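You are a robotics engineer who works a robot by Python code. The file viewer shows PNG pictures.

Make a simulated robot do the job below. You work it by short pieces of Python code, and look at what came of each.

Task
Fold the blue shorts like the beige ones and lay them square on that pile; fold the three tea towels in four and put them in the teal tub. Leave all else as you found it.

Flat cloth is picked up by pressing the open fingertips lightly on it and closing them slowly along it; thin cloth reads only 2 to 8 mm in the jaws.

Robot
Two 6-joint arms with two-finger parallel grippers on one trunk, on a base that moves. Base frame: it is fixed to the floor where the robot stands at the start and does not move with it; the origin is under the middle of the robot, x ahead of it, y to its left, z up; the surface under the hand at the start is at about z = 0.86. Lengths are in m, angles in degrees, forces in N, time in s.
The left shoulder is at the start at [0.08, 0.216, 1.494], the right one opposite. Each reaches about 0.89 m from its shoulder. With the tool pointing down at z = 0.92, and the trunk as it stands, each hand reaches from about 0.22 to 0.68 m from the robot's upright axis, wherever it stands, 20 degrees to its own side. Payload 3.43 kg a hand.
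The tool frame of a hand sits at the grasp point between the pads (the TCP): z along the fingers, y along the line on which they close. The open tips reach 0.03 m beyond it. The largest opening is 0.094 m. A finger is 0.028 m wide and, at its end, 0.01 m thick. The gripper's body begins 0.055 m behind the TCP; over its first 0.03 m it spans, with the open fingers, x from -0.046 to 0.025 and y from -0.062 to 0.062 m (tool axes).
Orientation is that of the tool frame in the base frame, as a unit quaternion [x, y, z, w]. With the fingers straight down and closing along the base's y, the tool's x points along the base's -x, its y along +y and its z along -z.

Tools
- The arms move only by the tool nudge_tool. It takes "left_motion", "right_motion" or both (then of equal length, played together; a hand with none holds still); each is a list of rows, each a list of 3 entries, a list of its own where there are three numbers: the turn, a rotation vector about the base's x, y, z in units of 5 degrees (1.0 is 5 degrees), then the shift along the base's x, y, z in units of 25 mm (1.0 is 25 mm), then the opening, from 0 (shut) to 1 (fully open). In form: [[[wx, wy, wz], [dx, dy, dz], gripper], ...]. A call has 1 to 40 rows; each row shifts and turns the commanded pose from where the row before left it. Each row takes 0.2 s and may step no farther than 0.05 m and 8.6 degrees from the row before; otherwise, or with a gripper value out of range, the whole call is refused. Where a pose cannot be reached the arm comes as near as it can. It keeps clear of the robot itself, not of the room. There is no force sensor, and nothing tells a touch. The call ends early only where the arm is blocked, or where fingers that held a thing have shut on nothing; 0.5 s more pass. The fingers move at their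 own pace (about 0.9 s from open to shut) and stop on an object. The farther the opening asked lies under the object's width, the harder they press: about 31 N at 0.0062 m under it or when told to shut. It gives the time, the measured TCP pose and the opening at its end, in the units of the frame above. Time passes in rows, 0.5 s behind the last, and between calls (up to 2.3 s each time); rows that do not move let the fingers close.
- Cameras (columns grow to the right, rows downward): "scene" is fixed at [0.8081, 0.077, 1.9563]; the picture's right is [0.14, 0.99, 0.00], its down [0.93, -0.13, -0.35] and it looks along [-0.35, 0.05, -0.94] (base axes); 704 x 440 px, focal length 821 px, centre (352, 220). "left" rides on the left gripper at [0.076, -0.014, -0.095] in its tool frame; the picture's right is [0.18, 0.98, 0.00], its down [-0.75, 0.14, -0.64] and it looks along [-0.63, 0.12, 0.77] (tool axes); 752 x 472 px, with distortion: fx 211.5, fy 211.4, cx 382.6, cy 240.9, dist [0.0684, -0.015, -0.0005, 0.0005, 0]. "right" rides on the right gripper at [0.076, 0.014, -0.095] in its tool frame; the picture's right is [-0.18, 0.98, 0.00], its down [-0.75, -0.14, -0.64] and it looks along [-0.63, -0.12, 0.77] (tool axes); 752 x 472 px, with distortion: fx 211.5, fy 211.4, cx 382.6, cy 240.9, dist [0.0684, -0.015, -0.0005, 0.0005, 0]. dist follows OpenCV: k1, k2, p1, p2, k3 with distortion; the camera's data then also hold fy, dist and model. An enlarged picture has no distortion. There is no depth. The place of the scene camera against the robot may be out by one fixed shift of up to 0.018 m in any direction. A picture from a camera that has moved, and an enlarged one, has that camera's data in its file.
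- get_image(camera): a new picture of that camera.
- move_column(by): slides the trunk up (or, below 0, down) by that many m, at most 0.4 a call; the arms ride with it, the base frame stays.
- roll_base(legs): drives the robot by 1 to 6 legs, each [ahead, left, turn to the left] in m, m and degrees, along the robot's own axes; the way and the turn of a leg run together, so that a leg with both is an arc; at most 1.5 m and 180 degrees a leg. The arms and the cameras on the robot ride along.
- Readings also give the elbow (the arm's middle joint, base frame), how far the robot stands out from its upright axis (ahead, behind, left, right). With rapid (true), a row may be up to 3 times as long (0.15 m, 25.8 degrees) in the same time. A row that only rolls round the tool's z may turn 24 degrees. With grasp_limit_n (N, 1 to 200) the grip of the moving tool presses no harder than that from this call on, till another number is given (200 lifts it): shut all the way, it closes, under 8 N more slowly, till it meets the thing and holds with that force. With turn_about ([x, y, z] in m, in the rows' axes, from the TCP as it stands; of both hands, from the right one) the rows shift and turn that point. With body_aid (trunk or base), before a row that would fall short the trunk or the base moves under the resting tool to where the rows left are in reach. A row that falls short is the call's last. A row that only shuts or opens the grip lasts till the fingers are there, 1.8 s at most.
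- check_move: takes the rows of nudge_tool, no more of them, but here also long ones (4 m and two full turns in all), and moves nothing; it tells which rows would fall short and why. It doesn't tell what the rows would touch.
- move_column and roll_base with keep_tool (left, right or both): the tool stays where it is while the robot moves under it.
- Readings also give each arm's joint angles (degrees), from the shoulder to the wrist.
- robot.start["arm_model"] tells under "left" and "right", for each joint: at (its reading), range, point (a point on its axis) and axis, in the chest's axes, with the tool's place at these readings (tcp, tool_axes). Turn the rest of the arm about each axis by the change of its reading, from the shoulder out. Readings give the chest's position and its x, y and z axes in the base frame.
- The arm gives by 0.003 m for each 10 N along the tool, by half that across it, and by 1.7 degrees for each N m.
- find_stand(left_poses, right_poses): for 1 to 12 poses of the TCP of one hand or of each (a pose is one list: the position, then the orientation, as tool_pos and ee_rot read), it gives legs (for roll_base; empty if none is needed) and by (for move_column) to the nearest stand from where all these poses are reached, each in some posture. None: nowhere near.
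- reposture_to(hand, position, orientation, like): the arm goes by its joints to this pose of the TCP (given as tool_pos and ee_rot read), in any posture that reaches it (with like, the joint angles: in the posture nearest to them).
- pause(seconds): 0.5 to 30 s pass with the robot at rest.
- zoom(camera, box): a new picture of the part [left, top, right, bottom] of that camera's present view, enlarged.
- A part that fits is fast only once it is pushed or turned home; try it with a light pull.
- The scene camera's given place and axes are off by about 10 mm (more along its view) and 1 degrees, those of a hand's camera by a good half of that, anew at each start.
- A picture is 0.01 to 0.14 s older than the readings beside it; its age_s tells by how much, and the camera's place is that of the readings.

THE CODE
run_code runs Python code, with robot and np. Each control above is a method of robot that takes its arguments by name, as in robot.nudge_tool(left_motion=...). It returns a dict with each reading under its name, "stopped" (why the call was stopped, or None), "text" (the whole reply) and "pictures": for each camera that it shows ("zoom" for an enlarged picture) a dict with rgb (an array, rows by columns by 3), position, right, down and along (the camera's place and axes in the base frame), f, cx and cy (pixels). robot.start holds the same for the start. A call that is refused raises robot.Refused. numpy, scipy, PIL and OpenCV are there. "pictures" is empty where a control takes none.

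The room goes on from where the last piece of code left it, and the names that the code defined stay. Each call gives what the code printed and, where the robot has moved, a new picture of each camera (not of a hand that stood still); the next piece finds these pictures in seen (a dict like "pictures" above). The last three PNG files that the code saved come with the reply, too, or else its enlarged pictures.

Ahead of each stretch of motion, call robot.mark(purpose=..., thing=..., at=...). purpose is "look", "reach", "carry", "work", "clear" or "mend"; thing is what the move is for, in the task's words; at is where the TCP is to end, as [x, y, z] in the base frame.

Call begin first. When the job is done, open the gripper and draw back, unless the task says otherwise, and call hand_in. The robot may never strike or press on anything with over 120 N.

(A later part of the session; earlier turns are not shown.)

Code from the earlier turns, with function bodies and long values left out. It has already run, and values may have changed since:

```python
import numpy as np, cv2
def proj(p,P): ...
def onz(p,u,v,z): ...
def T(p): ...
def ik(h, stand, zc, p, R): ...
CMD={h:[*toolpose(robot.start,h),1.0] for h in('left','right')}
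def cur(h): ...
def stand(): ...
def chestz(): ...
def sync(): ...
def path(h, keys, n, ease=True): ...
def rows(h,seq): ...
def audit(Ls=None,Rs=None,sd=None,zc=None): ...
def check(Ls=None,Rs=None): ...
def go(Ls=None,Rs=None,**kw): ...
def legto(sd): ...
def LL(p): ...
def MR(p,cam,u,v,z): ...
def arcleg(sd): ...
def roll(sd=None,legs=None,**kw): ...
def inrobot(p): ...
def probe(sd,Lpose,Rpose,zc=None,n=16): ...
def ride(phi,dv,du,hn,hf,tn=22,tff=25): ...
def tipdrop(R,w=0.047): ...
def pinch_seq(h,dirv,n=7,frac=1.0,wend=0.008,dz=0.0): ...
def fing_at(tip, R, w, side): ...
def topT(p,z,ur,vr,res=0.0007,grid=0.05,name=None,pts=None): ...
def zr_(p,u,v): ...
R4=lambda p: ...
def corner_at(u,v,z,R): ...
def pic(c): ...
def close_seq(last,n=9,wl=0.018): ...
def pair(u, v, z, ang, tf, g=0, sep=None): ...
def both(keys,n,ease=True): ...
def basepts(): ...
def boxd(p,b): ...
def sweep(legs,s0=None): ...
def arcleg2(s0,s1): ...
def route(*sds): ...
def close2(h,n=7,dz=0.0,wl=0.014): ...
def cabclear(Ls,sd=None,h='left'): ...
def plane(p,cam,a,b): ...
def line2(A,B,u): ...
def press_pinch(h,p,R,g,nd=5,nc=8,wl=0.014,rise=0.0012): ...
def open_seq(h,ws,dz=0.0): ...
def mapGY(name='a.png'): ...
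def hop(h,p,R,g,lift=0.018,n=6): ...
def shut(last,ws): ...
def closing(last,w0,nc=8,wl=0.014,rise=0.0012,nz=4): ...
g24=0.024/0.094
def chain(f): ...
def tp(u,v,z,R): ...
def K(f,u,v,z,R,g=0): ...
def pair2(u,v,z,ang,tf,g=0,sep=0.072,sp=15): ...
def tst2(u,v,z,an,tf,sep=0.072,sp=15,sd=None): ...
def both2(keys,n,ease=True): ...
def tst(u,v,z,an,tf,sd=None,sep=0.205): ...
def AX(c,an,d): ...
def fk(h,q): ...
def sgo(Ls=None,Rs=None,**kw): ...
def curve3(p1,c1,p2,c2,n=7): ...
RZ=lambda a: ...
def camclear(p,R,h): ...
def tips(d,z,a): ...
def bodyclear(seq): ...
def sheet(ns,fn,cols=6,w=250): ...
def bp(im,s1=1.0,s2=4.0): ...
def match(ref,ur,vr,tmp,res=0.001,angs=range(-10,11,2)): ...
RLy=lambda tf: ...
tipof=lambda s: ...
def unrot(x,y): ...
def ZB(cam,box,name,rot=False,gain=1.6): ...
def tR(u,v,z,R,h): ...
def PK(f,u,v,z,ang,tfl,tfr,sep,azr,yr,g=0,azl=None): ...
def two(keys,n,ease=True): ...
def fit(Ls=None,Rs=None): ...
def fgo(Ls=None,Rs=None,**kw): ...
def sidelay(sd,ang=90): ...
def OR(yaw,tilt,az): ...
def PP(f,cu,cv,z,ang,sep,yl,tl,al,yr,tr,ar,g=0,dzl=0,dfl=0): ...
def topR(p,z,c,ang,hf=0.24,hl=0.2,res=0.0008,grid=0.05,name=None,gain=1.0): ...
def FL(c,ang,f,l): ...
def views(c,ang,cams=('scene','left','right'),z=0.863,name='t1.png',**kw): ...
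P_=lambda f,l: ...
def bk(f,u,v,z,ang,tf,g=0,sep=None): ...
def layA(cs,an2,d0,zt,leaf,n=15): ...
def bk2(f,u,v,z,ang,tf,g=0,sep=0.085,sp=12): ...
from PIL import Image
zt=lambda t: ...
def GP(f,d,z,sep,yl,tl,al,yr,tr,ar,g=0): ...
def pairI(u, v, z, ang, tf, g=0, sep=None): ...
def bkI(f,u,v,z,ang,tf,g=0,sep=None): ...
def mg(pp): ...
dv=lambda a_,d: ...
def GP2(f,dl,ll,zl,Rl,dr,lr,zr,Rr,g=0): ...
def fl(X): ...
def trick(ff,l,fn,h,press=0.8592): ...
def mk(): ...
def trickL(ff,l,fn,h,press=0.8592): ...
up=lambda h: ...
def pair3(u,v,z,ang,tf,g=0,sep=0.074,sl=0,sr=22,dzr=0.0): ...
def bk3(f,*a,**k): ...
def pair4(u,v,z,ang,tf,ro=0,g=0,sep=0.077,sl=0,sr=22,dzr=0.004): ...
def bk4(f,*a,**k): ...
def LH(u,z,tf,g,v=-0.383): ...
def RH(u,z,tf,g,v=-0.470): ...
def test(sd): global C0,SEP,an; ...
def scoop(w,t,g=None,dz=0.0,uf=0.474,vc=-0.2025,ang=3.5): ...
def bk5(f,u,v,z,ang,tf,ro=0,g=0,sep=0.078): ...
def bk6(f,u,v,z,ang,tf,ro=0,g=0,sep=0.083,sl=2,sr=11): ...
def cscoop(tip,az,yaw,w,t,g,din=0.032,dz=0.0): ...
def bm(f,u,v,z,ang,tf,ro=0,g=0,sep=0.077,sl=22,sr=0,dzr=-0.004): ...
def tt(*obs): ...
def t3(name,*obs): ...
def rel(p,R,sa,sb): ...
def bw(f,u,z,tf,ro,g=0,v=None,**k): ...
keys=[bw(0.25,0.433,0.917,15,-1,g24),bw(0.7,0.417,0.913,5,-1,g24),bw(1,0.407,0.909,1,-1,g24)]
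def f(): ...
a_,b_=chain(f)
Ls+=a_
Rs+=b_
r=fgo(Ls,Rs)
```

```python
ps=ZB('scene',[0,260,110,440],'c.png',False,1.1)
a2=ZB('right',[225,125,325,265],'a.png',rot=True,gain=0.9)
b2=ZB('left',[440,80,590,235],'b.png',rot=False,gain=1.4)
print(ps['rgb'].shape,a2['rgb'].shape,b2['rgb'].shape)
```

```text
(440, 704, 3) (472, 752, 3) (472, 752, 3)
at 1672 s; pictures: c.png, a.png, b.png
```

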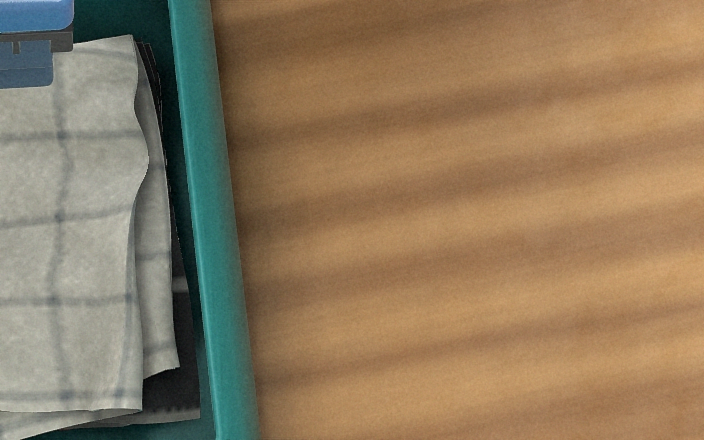

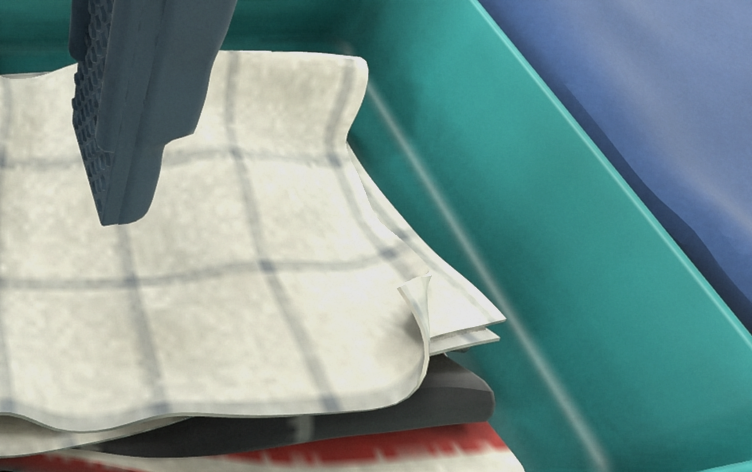

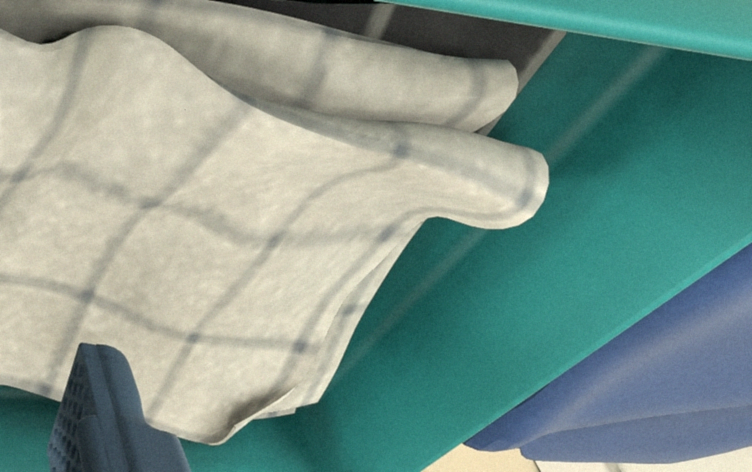

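```python
A=lambda x,y:(a2,*unrot(x,y))
t3('x1 far/left line',A(336,158),(b2,388,233))
t3('x2',A(236,152),(b2,273,242))
t3('x3 far/right line',A(390,254),(b2,303,347))
t3('x4',A(266,266),(b2,194,338))
t3('x5',A(131,282),(b2,88,296))
t3('wing top',A(362,58),(b2,530,215))
t3('wing top scene',A(362,58),(ps,141,408))
t3('wing line x',(ps,128,300),(b2,401,151))
t3('low corner',(ps,177,367),(b2,512,65))
t3('hump',(ps,148,160),(b2,125,28))
t3('curl tip',A(400,288),(b2,292,388))
t3('curl tip2',A(430,275),(b2,297,388))
t3('leaf2 corner',A(505,320),(b2,297,411))
t3('curl root',A(400,405),(b2,215,442))
```

```text
x1 far/left line [ 0.597 -0.395  0.884] [0.0002 0.0002]
x2 [ 0.547 -0.395  0.894] [0.0002 0.0002]
x3 far/right line [ 0.589 -0.443  0.896] [0.0009 0.0009]
x4 [ 0.54  -0.442  0.896] [0.0006 0.0006]
x5 [ 0.496 -0.437  0.882] [0.0005 0.0005]
wing top [ 0.611 -0.364  0.911] [0.0005 0.0005]
wing top scene [ 0.616 -0.354  0.902] [0.0035 0.0035]
wing line x [ 0.558 -0.352  0.906] [0.0001 0.0001]
low corner [ 0.594 -0.337  0.882] [0.0002 0.0002]
hump [ 0.478 -0.343  0.878] [0.0004 0.0004]
curl tip [ 0.585 -0.456  0.904] [0.0055 0.0055]
curl tip2 [ 0.59  -0.456  0.907] [0.0011 0.0011]
leaf2 corner [ 0.605 -0.474  0.907] [0.0014 0.0014]
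curl root [ 0.564 -0.492  0.908] [0.0075 0.0075]
at 1672 s; pictures: none, as the robot has not moved
```

```python
a3_=ZB('right',[232,138,292,186],'a.png',rot=True,gain=0.8)
b3_=ZB('left',[450,195,510,235],'b.png',rot=False,gain=1.5)
for nm,px in (('tipA',(400,288)),('tipB',(430,275)),('mid',(428,350)),('root',(400,405))):
    for z in(0.905,0.92,0.935):
        X=onz(a2,*unrot(*px),z); print(nm,z,np.round(T(X),3),np.round(proj(b3_,X)))
```

```text
tipA 0.905 [ 0.577 -0.459  0.905] [311. 149.]
tipA 0.92 [ 0.565 -0.464  0.92 ] [221. 282.]
tipA 0.935 [ 0.552 -0.47   0.935] [127. 420.]
tipB 0.905 [ 0.591 -0.456  0.905] [435. 136.]
tipB 0.92 [ 0.577 -0.461  0.92 ] [337. 270.]
tipB 0.935 [ 0.564 -0.467  0.935] [236. 409.]
mid 0.905 [ 0.576 -0.479  0.905] [209. 253.]
mid 0.92 [ 0.563 -0.483  0.92 ] [129. 374.]
mid 0.935 [ 0.551 -0.487  0.935] [ 46. 499.]
root 0.905 [ 0.557 -0.493  0.905] [ 18. 315.]
root 0.92 [ 0.546 -0.496  0.92 ] [-50. 429.]
root 0.935 [ 0.535 -0.499  0.935] [-121.  548.]
at 1672 s; pictures: a.png, b.png
```

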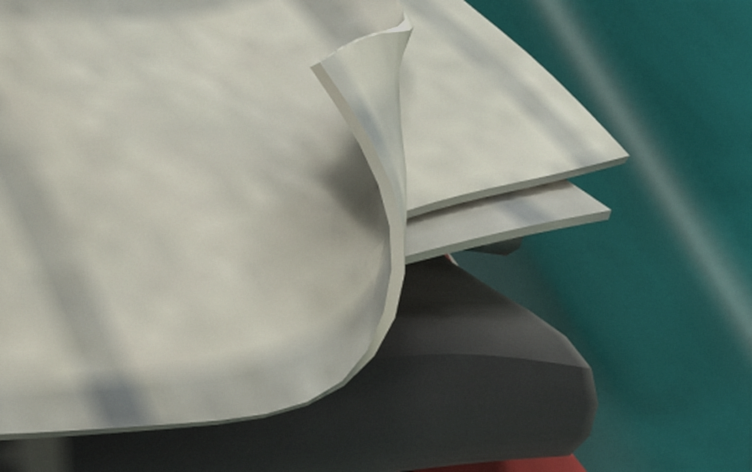

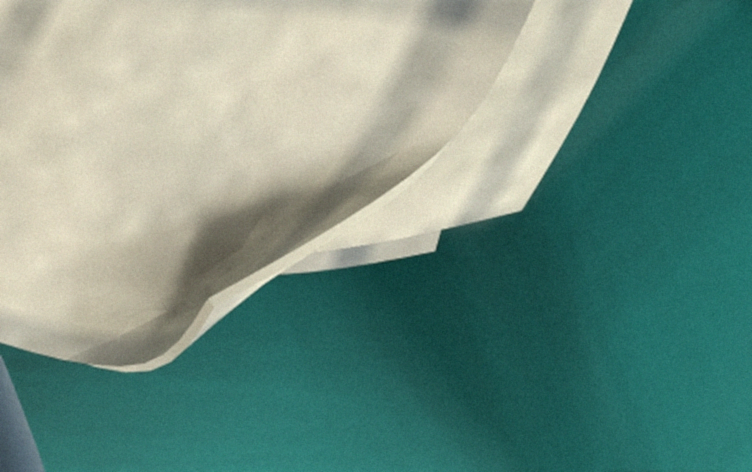

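```python
def one(h,f,u,v,z,tf,sp,g=0,ang=0):
    l,r_=pair3(u,v,z,ang,tf,g,sep=0.0,sl=sp,sr=sp,dzr=0); return (f,*(l if h=='left' else r_))
Lk=[one('left',0.22,0.535,-0.378,0.955,12,21),one('left',0.36,0.578,-0.386,0.922,12,22),one('left',0.47,0.584,-0.386,0.901,11,22),one('left',0.80,0.588,-0.351,0.895,10,6),one('left',0.86,0.588,-0.350,0.895,10,6),one('left',1,0.580,-0.356,0.935,11,8)]
Rk=[one('right',0.22,0.50,-0.458,0.955,11,0),one('right',0.36,0.53,-0.461,0.922,10,0),one('right',0.47,0.543,-0.461,0.907,9,0),one('right',0.80,0.594,-0.481,0.907,10,-2),one('right',0.86,0.596,-0.481,0.907,10,-2),one('right',1,0.590,-0.478,0.945,12,-1)]
Ls=path('left',Lk,26,False); Rs=path('right',Rk,26,False)
def f():
    CMD['left']=list(Ls[-1]); CMD['right']=list(Rs[-1])
    return path('left',[one('left',1,0.53,-0.352,0.99,16,12,g24)],5),path('right',[one('right',1,0.535,-0.465,0.99,16,0,g24)],5)
a_,b_=chain(f); Ls+=a_; Rs+=b_
audit(Ls,Rs); print(bodyclear(Ls),bodyclear(Rs),min(camclear(p,R,'left') for p,R,g in Ls),min(camclear(p,R,'right') for p,R,g in Rs))
def fingerclear(seq):
    m=1
    for p,R,g in seq:
        for z in np.linspace(0.03,-0.03,7):
            hw=g*0.047+0.01+(0.03-z)*0.2
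            for x in(-0.014,0.014):
                for y in(-hw,hw):
                    q=T(p+R.apply([x,y,z]))
                    if q[2]<0.94: m=min(m,q[0]-0.366,0.651-q[0],q[1]+0.514,-0.312-q[1])
    return round(float(m),4)
print(fingerclear(Ls),fingerclear(Rs))
print([round(float(np.linalg.norm((tipof(x)-tipof(y)))),3) for x,y in zip(Ls,Rs)])
c=robot.check_move(left_motion=rows('left',Ls),right_motion=rows('right',Rs)); print(c['text'][:600])
```

```text
margin L,R [24.3 12. ] at [30  0] clear 0.028 at 0 elbow z 1.128
   left max step 18.9 mm 2.8 deg
   right max step 18.2 mm 1.0 deg
0.0281 0.0461 0.041 0.075
0.0189 0.019
[0.085, 0.085, 0.085, 0.086, 0.087, 0.088, 0.088, 0.089, 0.089, 0.088, 0.087, 0.086, 0.085, 0.088, 0.093, 0.1, 0.108, 0.116, 0.123, 0.129, 0.131, 0.132, 0.131, 0.13, 0.127, 0.123, 0.121, 0.119, 0.117, 0.115, 0.113]
every row is in reach
at 1672 s; pictures: scene
```

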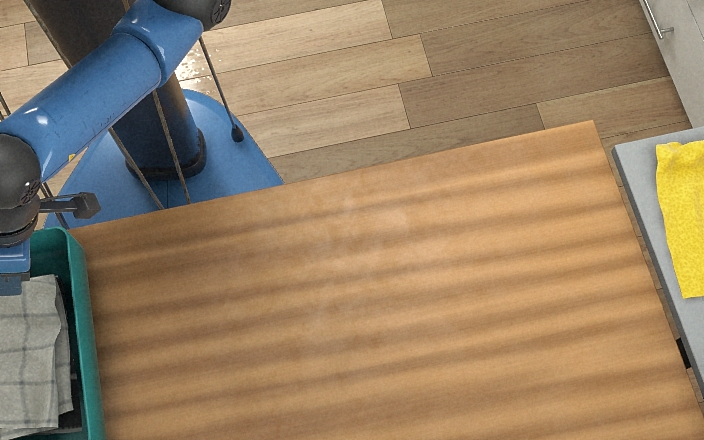

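```python
LA,RA_=Ls,Rs
robot.mark(purpose='work',thing='white checked tea towel: smooth its raised edge and corner',at=LL(LA[21][0]))
r=fgo(LA[:22],RA_[:22])
if r['stopped']: sync()
a=ZB('right',[300,110,520,270],'a.png',rot=True,gain=0.9)
b=ZB('left',[250,110,480,280],'b.png',rot=True,gain=1.5)
ps=ZB('scene',[0,270,130,440],'c.png',False,1.1)
```

```text
t 1676.5 stopped: None | stand [ 0.0663 -0.2716] -7.7 zc 1.4918
   left [ 0.5822 -0.3491  0.9246] w 0.0 err mm [-0.4 -2.2  0.2] 0.3 q [-26.8, 16.3, 0.0, 75.1, -0.6, -80.1, -56.0]
   right [ 0.5893 -0.4821  0.9372] w 0.0 err mm [-1.2 -2.2  0.7] 0.3 q [-10.4, 13.5, 0.0, 81.5, -2.2, -85.3, -87.1]
at 1676 s; pictures: scene, right, left, a.png, b.png, c.png
```

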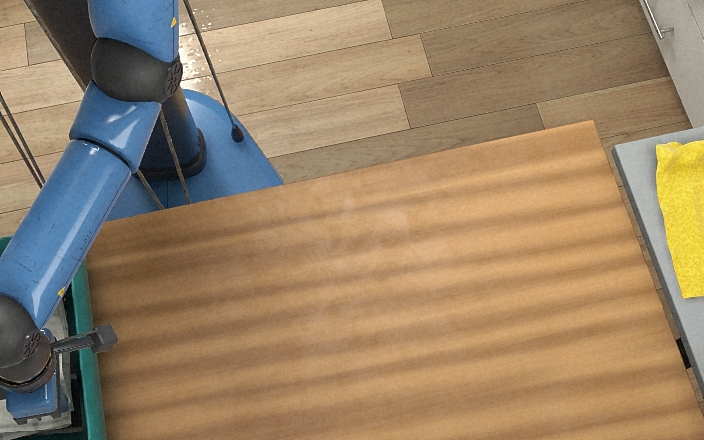

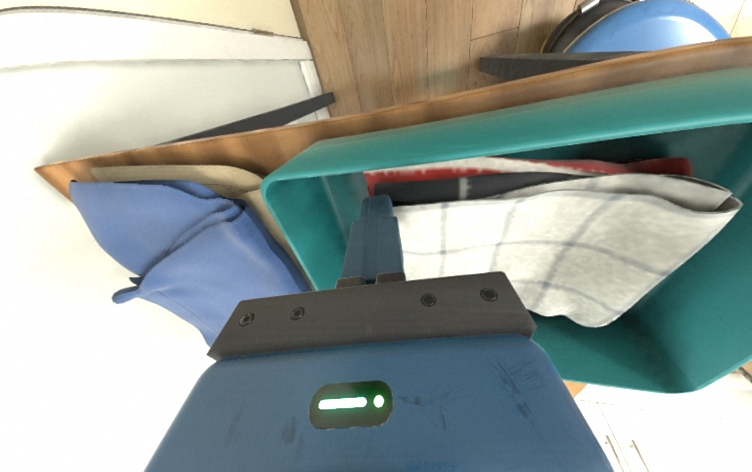

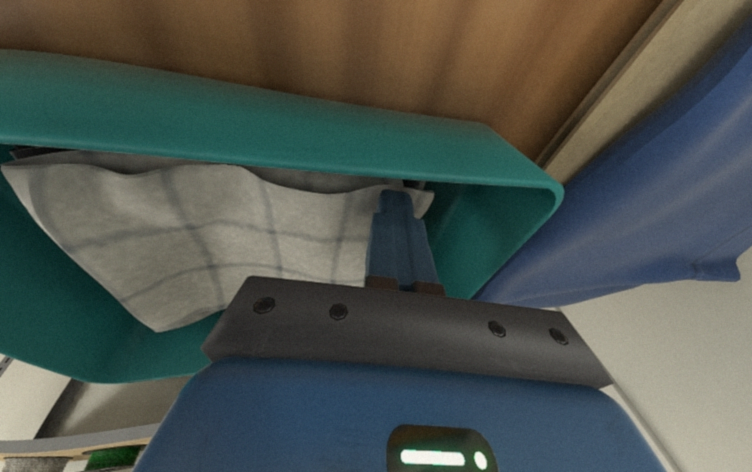

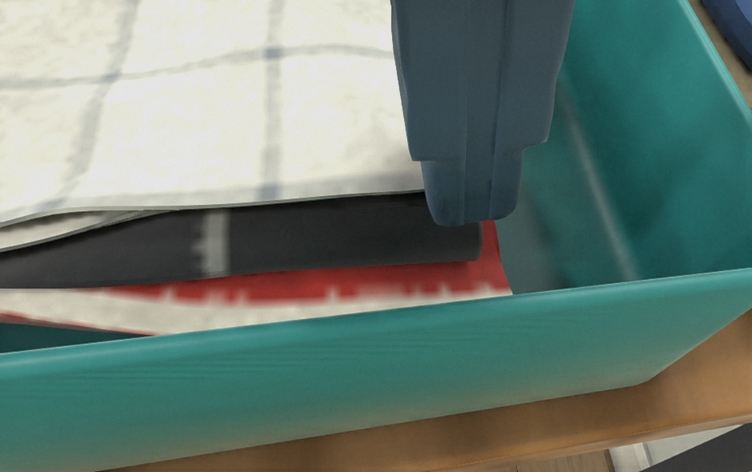

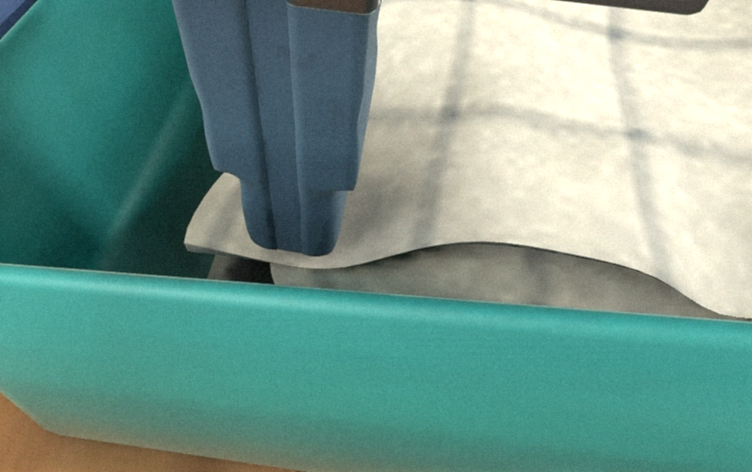

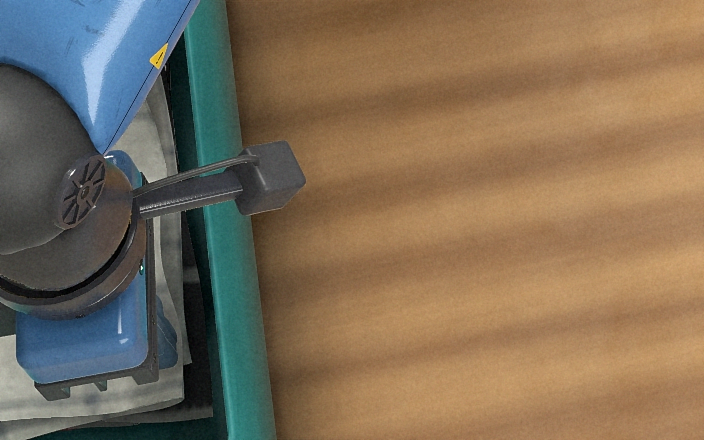

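```python
Lk=[one('left',0.2,0.588,-0.350,0.887,10,6),one('left',0.27,0.588,-0.350,0.887,10,6),one('left',0.6,0.584,-0.353,0.94,11,8),one('left',1,0.53,-0.352,1.0,18,12,g24)]
Rk=[one('right',0.2,0.596,-0.480,0.902,10,-2),one('right',0.27,0.596,-0.480,0.902,10,-2),one('right',0.6,0.594,-0.479,0.948,12,-1),one('right',1,0.535,-0.465,1.0,18,0,g24)]
Ls=path('left',Lk,14,False); Rs=path('right',Rk,14,False)
audit(Ls,Rs); print(bodyclear(Ls),bodyclear(Rs),fingerclear(Ls),fingerclear(Rs),min(camclear(p,R,'left') for p,R,g in Ls))
robot.mark(purpose='clear',thing='white checked tea towel: pat it and lift off',at=LL(Ls[-1][0]))
r=fgo(Ls,Rs)
if r['stopped']: sync()
views((0.51,-0.4135),0,z=0.895,hf=0.17,hl=0.13,res=0.0006,gain=1.0,grid=0.025)
a=ZB('right',[300,60,600,280],'a.png',rot=True,gain=0.95)
b=ZB('left',[190,30,490,250],'b.png',rot=True,gain=1.4)
```

```text
margin L,R [24.3 19.3] at [13 13] clear 0.04 at 13 elbow z 1.13
   left max step 18.0 mm 2.0 deg
   right max step 18.9 mm 1.4 deg
0.0216 0.0416 0.0189 0.0195 0.058
t 1679.9 stopped: None | stand [ 0.0662 -0.2716] -7.7 zc 1.4918
   left [ 0.5206 -0.3481  1.0281] w 0.0234 err mm [-0.1 -2.3  0.2] 0.4 q [-31.9, 4.2, 0.0, 108.1, -2.1, -91.0, -52.8]
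   right [ 0.5253 -0.4668  1.0286] w 0.0239 err mm [-0.3 -1.8  0.1] 0.1 q [-12.6, 1.0, 0.0, 112.8, -1.4, -95.8, -85.5]
at 1680 s; pictures: scene, right, left, t1.png, a.png, b.png
```

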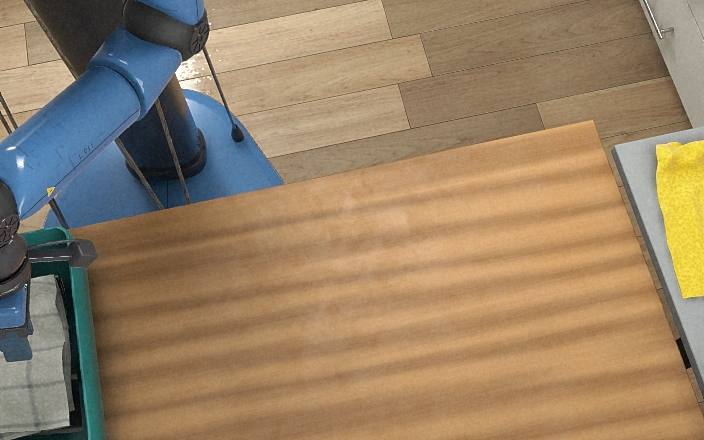

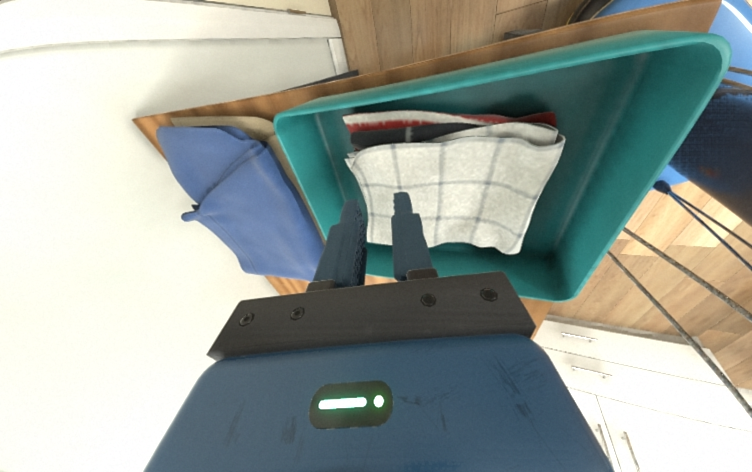

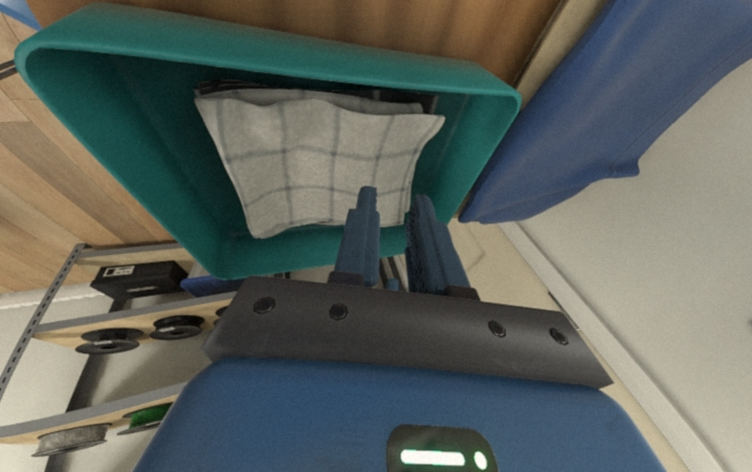

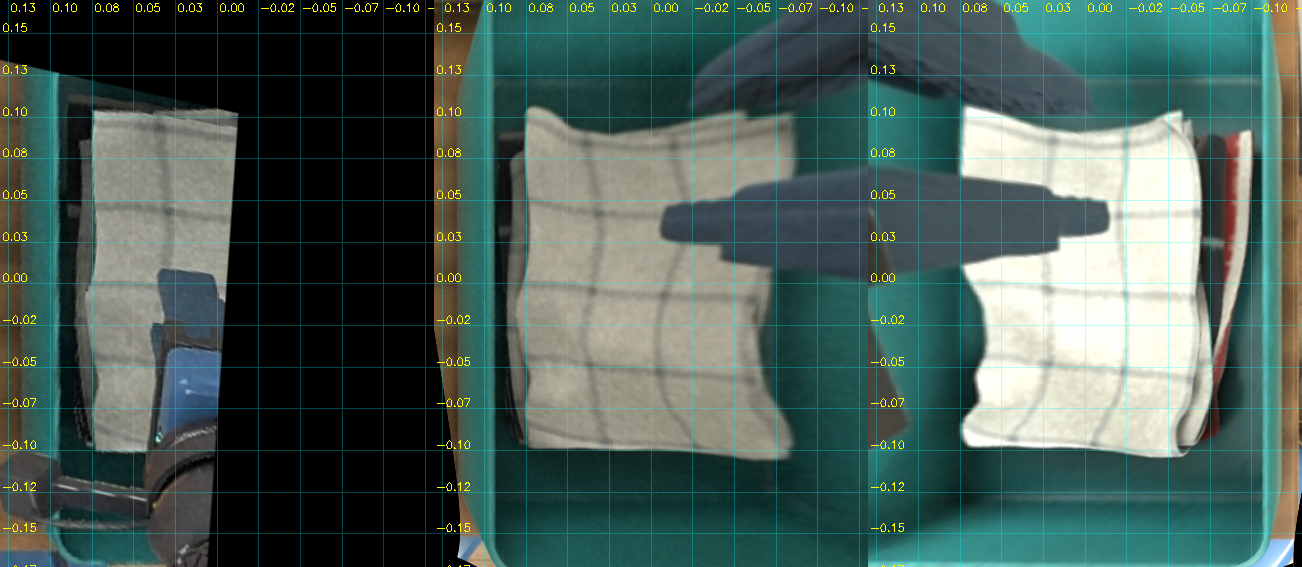

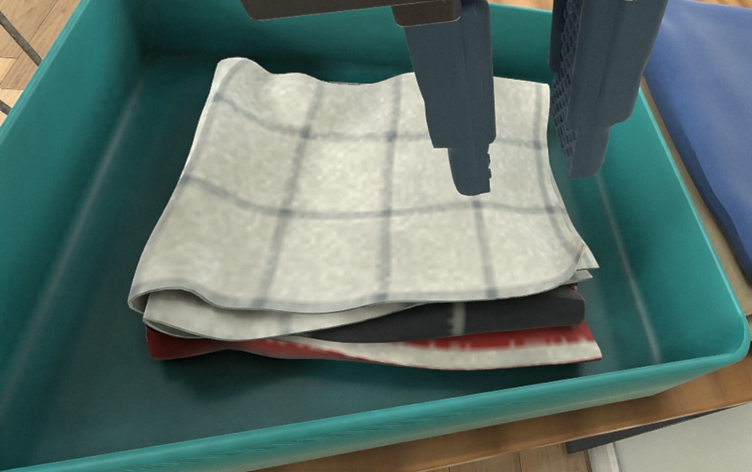

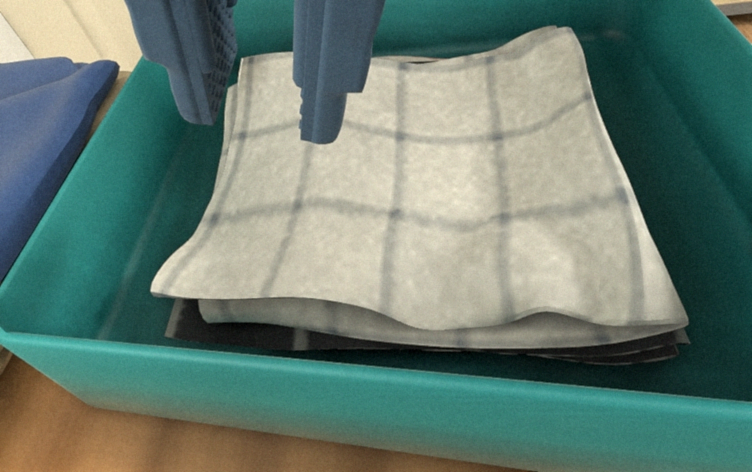

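```python
a=ZB('right',[140,100,340,290],'a.png',rot=True,gain=1.0)
b=ZB('left',[450,0,752,240],'b.png',rot=True,gain=1.5)
views((0.83,-0.375),0,cams=('left','right'),z=0.90,hf=0.2,hl=0.22,res=0.0007,gain=1.2,grid=0.05)
```

```text
at 1680 s; pictures: a.png, b.png, t1.png
```

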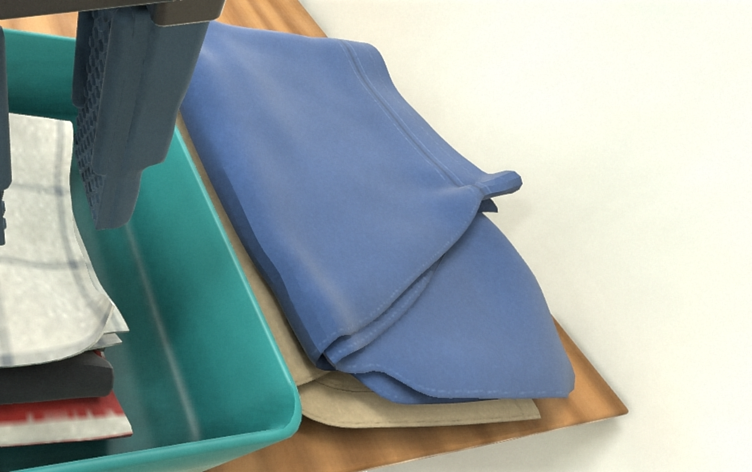

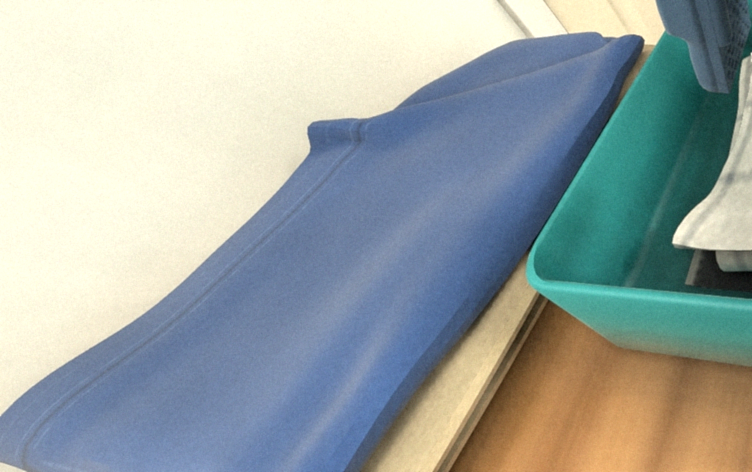

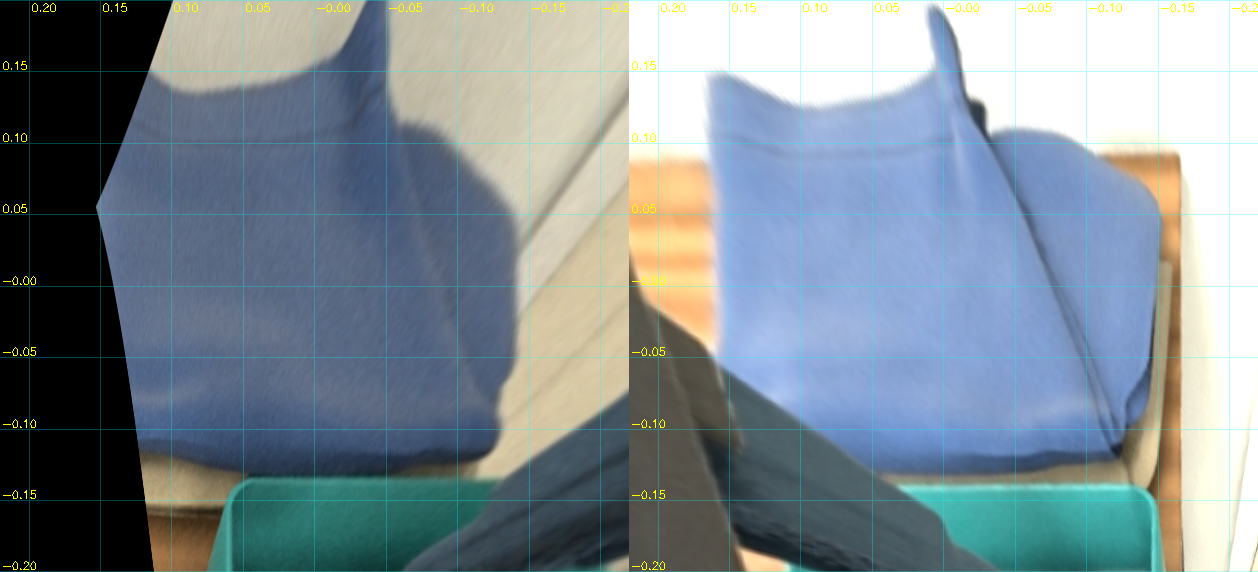

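```python
Lk=[one('left',0.45,0.50,-0.27,1.06,28,12,0.7),one('left',1,0.47,-0.17,1.10,38,10,1.0)]
Rk=[one('right',0.45,0.50,-0.49,1.06,30,0,0.7),one('right',1,0.46,-0.53,1.10,42,0,1.0)]
Ls=path('left',Lk,11); Rs=path('right',Rk,11)
audit(Ls,Rs)
c=robot.check_move(left_motion=rows('left',Ls),right_motion=rows('right',Rs)); print(c['text'][:300])
if 'every row is in reach' in c['text']:
    robot.mark(purpose='clear',thing='tea towels in the teal tub: draw the hands back',at=LL(Ls[-1][0]))
    r=fgo(Ls,Rs)
    if r['stopped']: sync()
    a=ZB('right',[250,60,520,300],'a.png',rot=True,gain=0.95)
```

```text
margin L,R [-0.1  3.9] at [10 10] clear 0.053 at 0 elbow z 1.128
   left max step 24.5 mm 2.3 deg
   right max step 16.9 mm 2.8 deg
every row is in reach
t 1682.8 stopped: None | stand [ 0.0663 -0.2716] -7.7 zc 1.4918
   left [ 0.4524 -0.1665  1.1225] w 0.0915 err mm [ 0.8 -1.7 -0.8] 0.4 q [-13.9, -25.4, 0.0, 146.8, -3.6, -82.7, -72.9]
   right [ 0.4389 -0.5317  1.1227] w 0.0939 err mm [-0.8 -1.8  0.4] 0.2 q [3.1, -21.7, 0.0, 143.1, 7.5, -80.0, -99.2]
at 1683 s; pictures: scene, right, left, a.png
```

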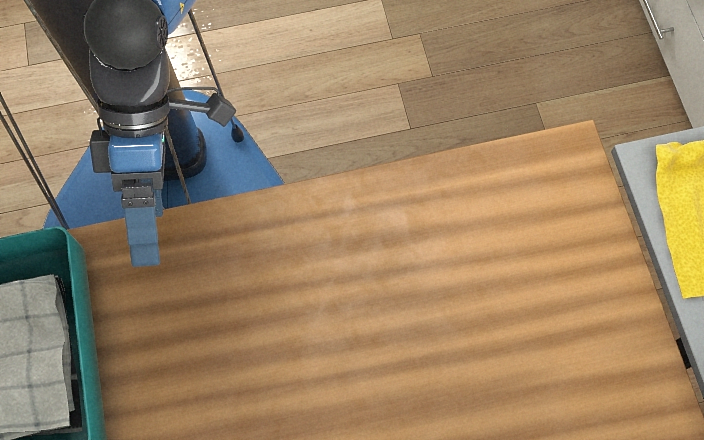

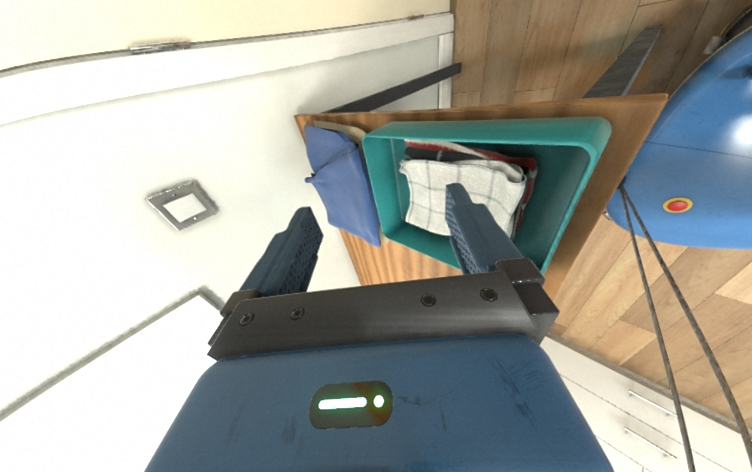

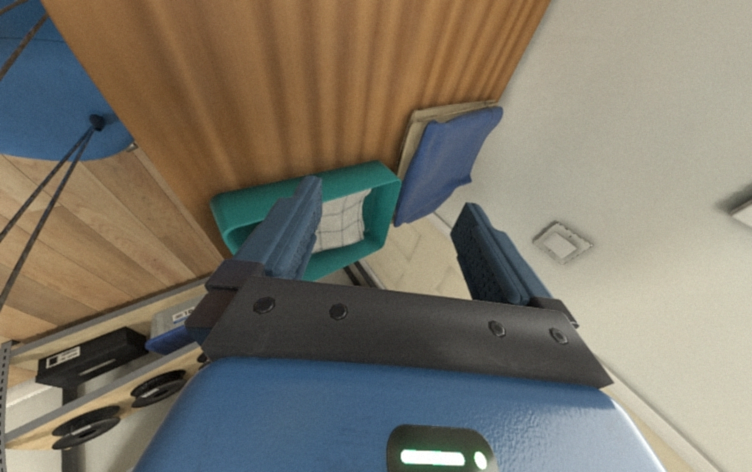

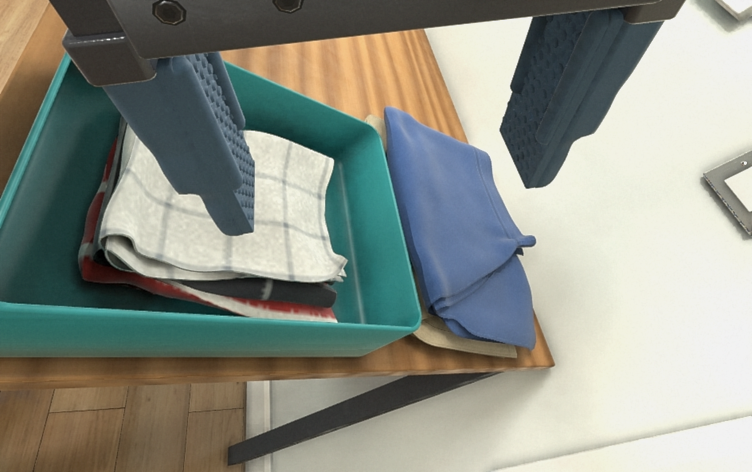

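```python
s0=robot.start['pictures']['scene']['rgb']; s1=pic('scene')['rgb']
Image.fromarray(np.vstack([s0,s1])).save('cmp.png')
b=ZB('left',[370,80,530,240],'b.png',rot=True,gain=1.5)
```

```text
at 1683 s; pictures: cmp.png, b.png
```

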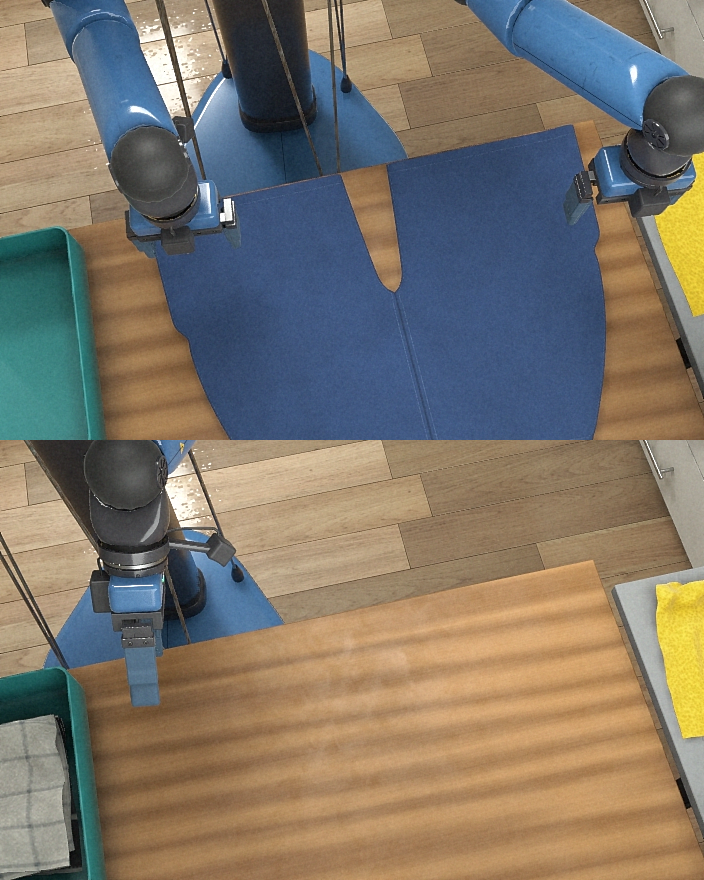

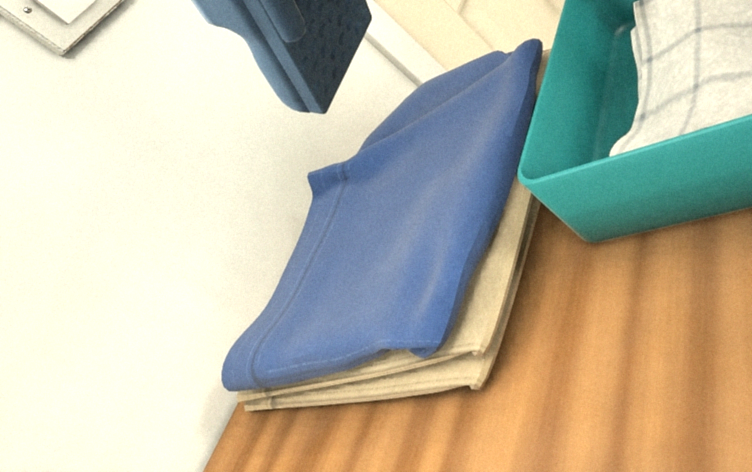

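Request:
hand_in()

```text
Handed in.
```

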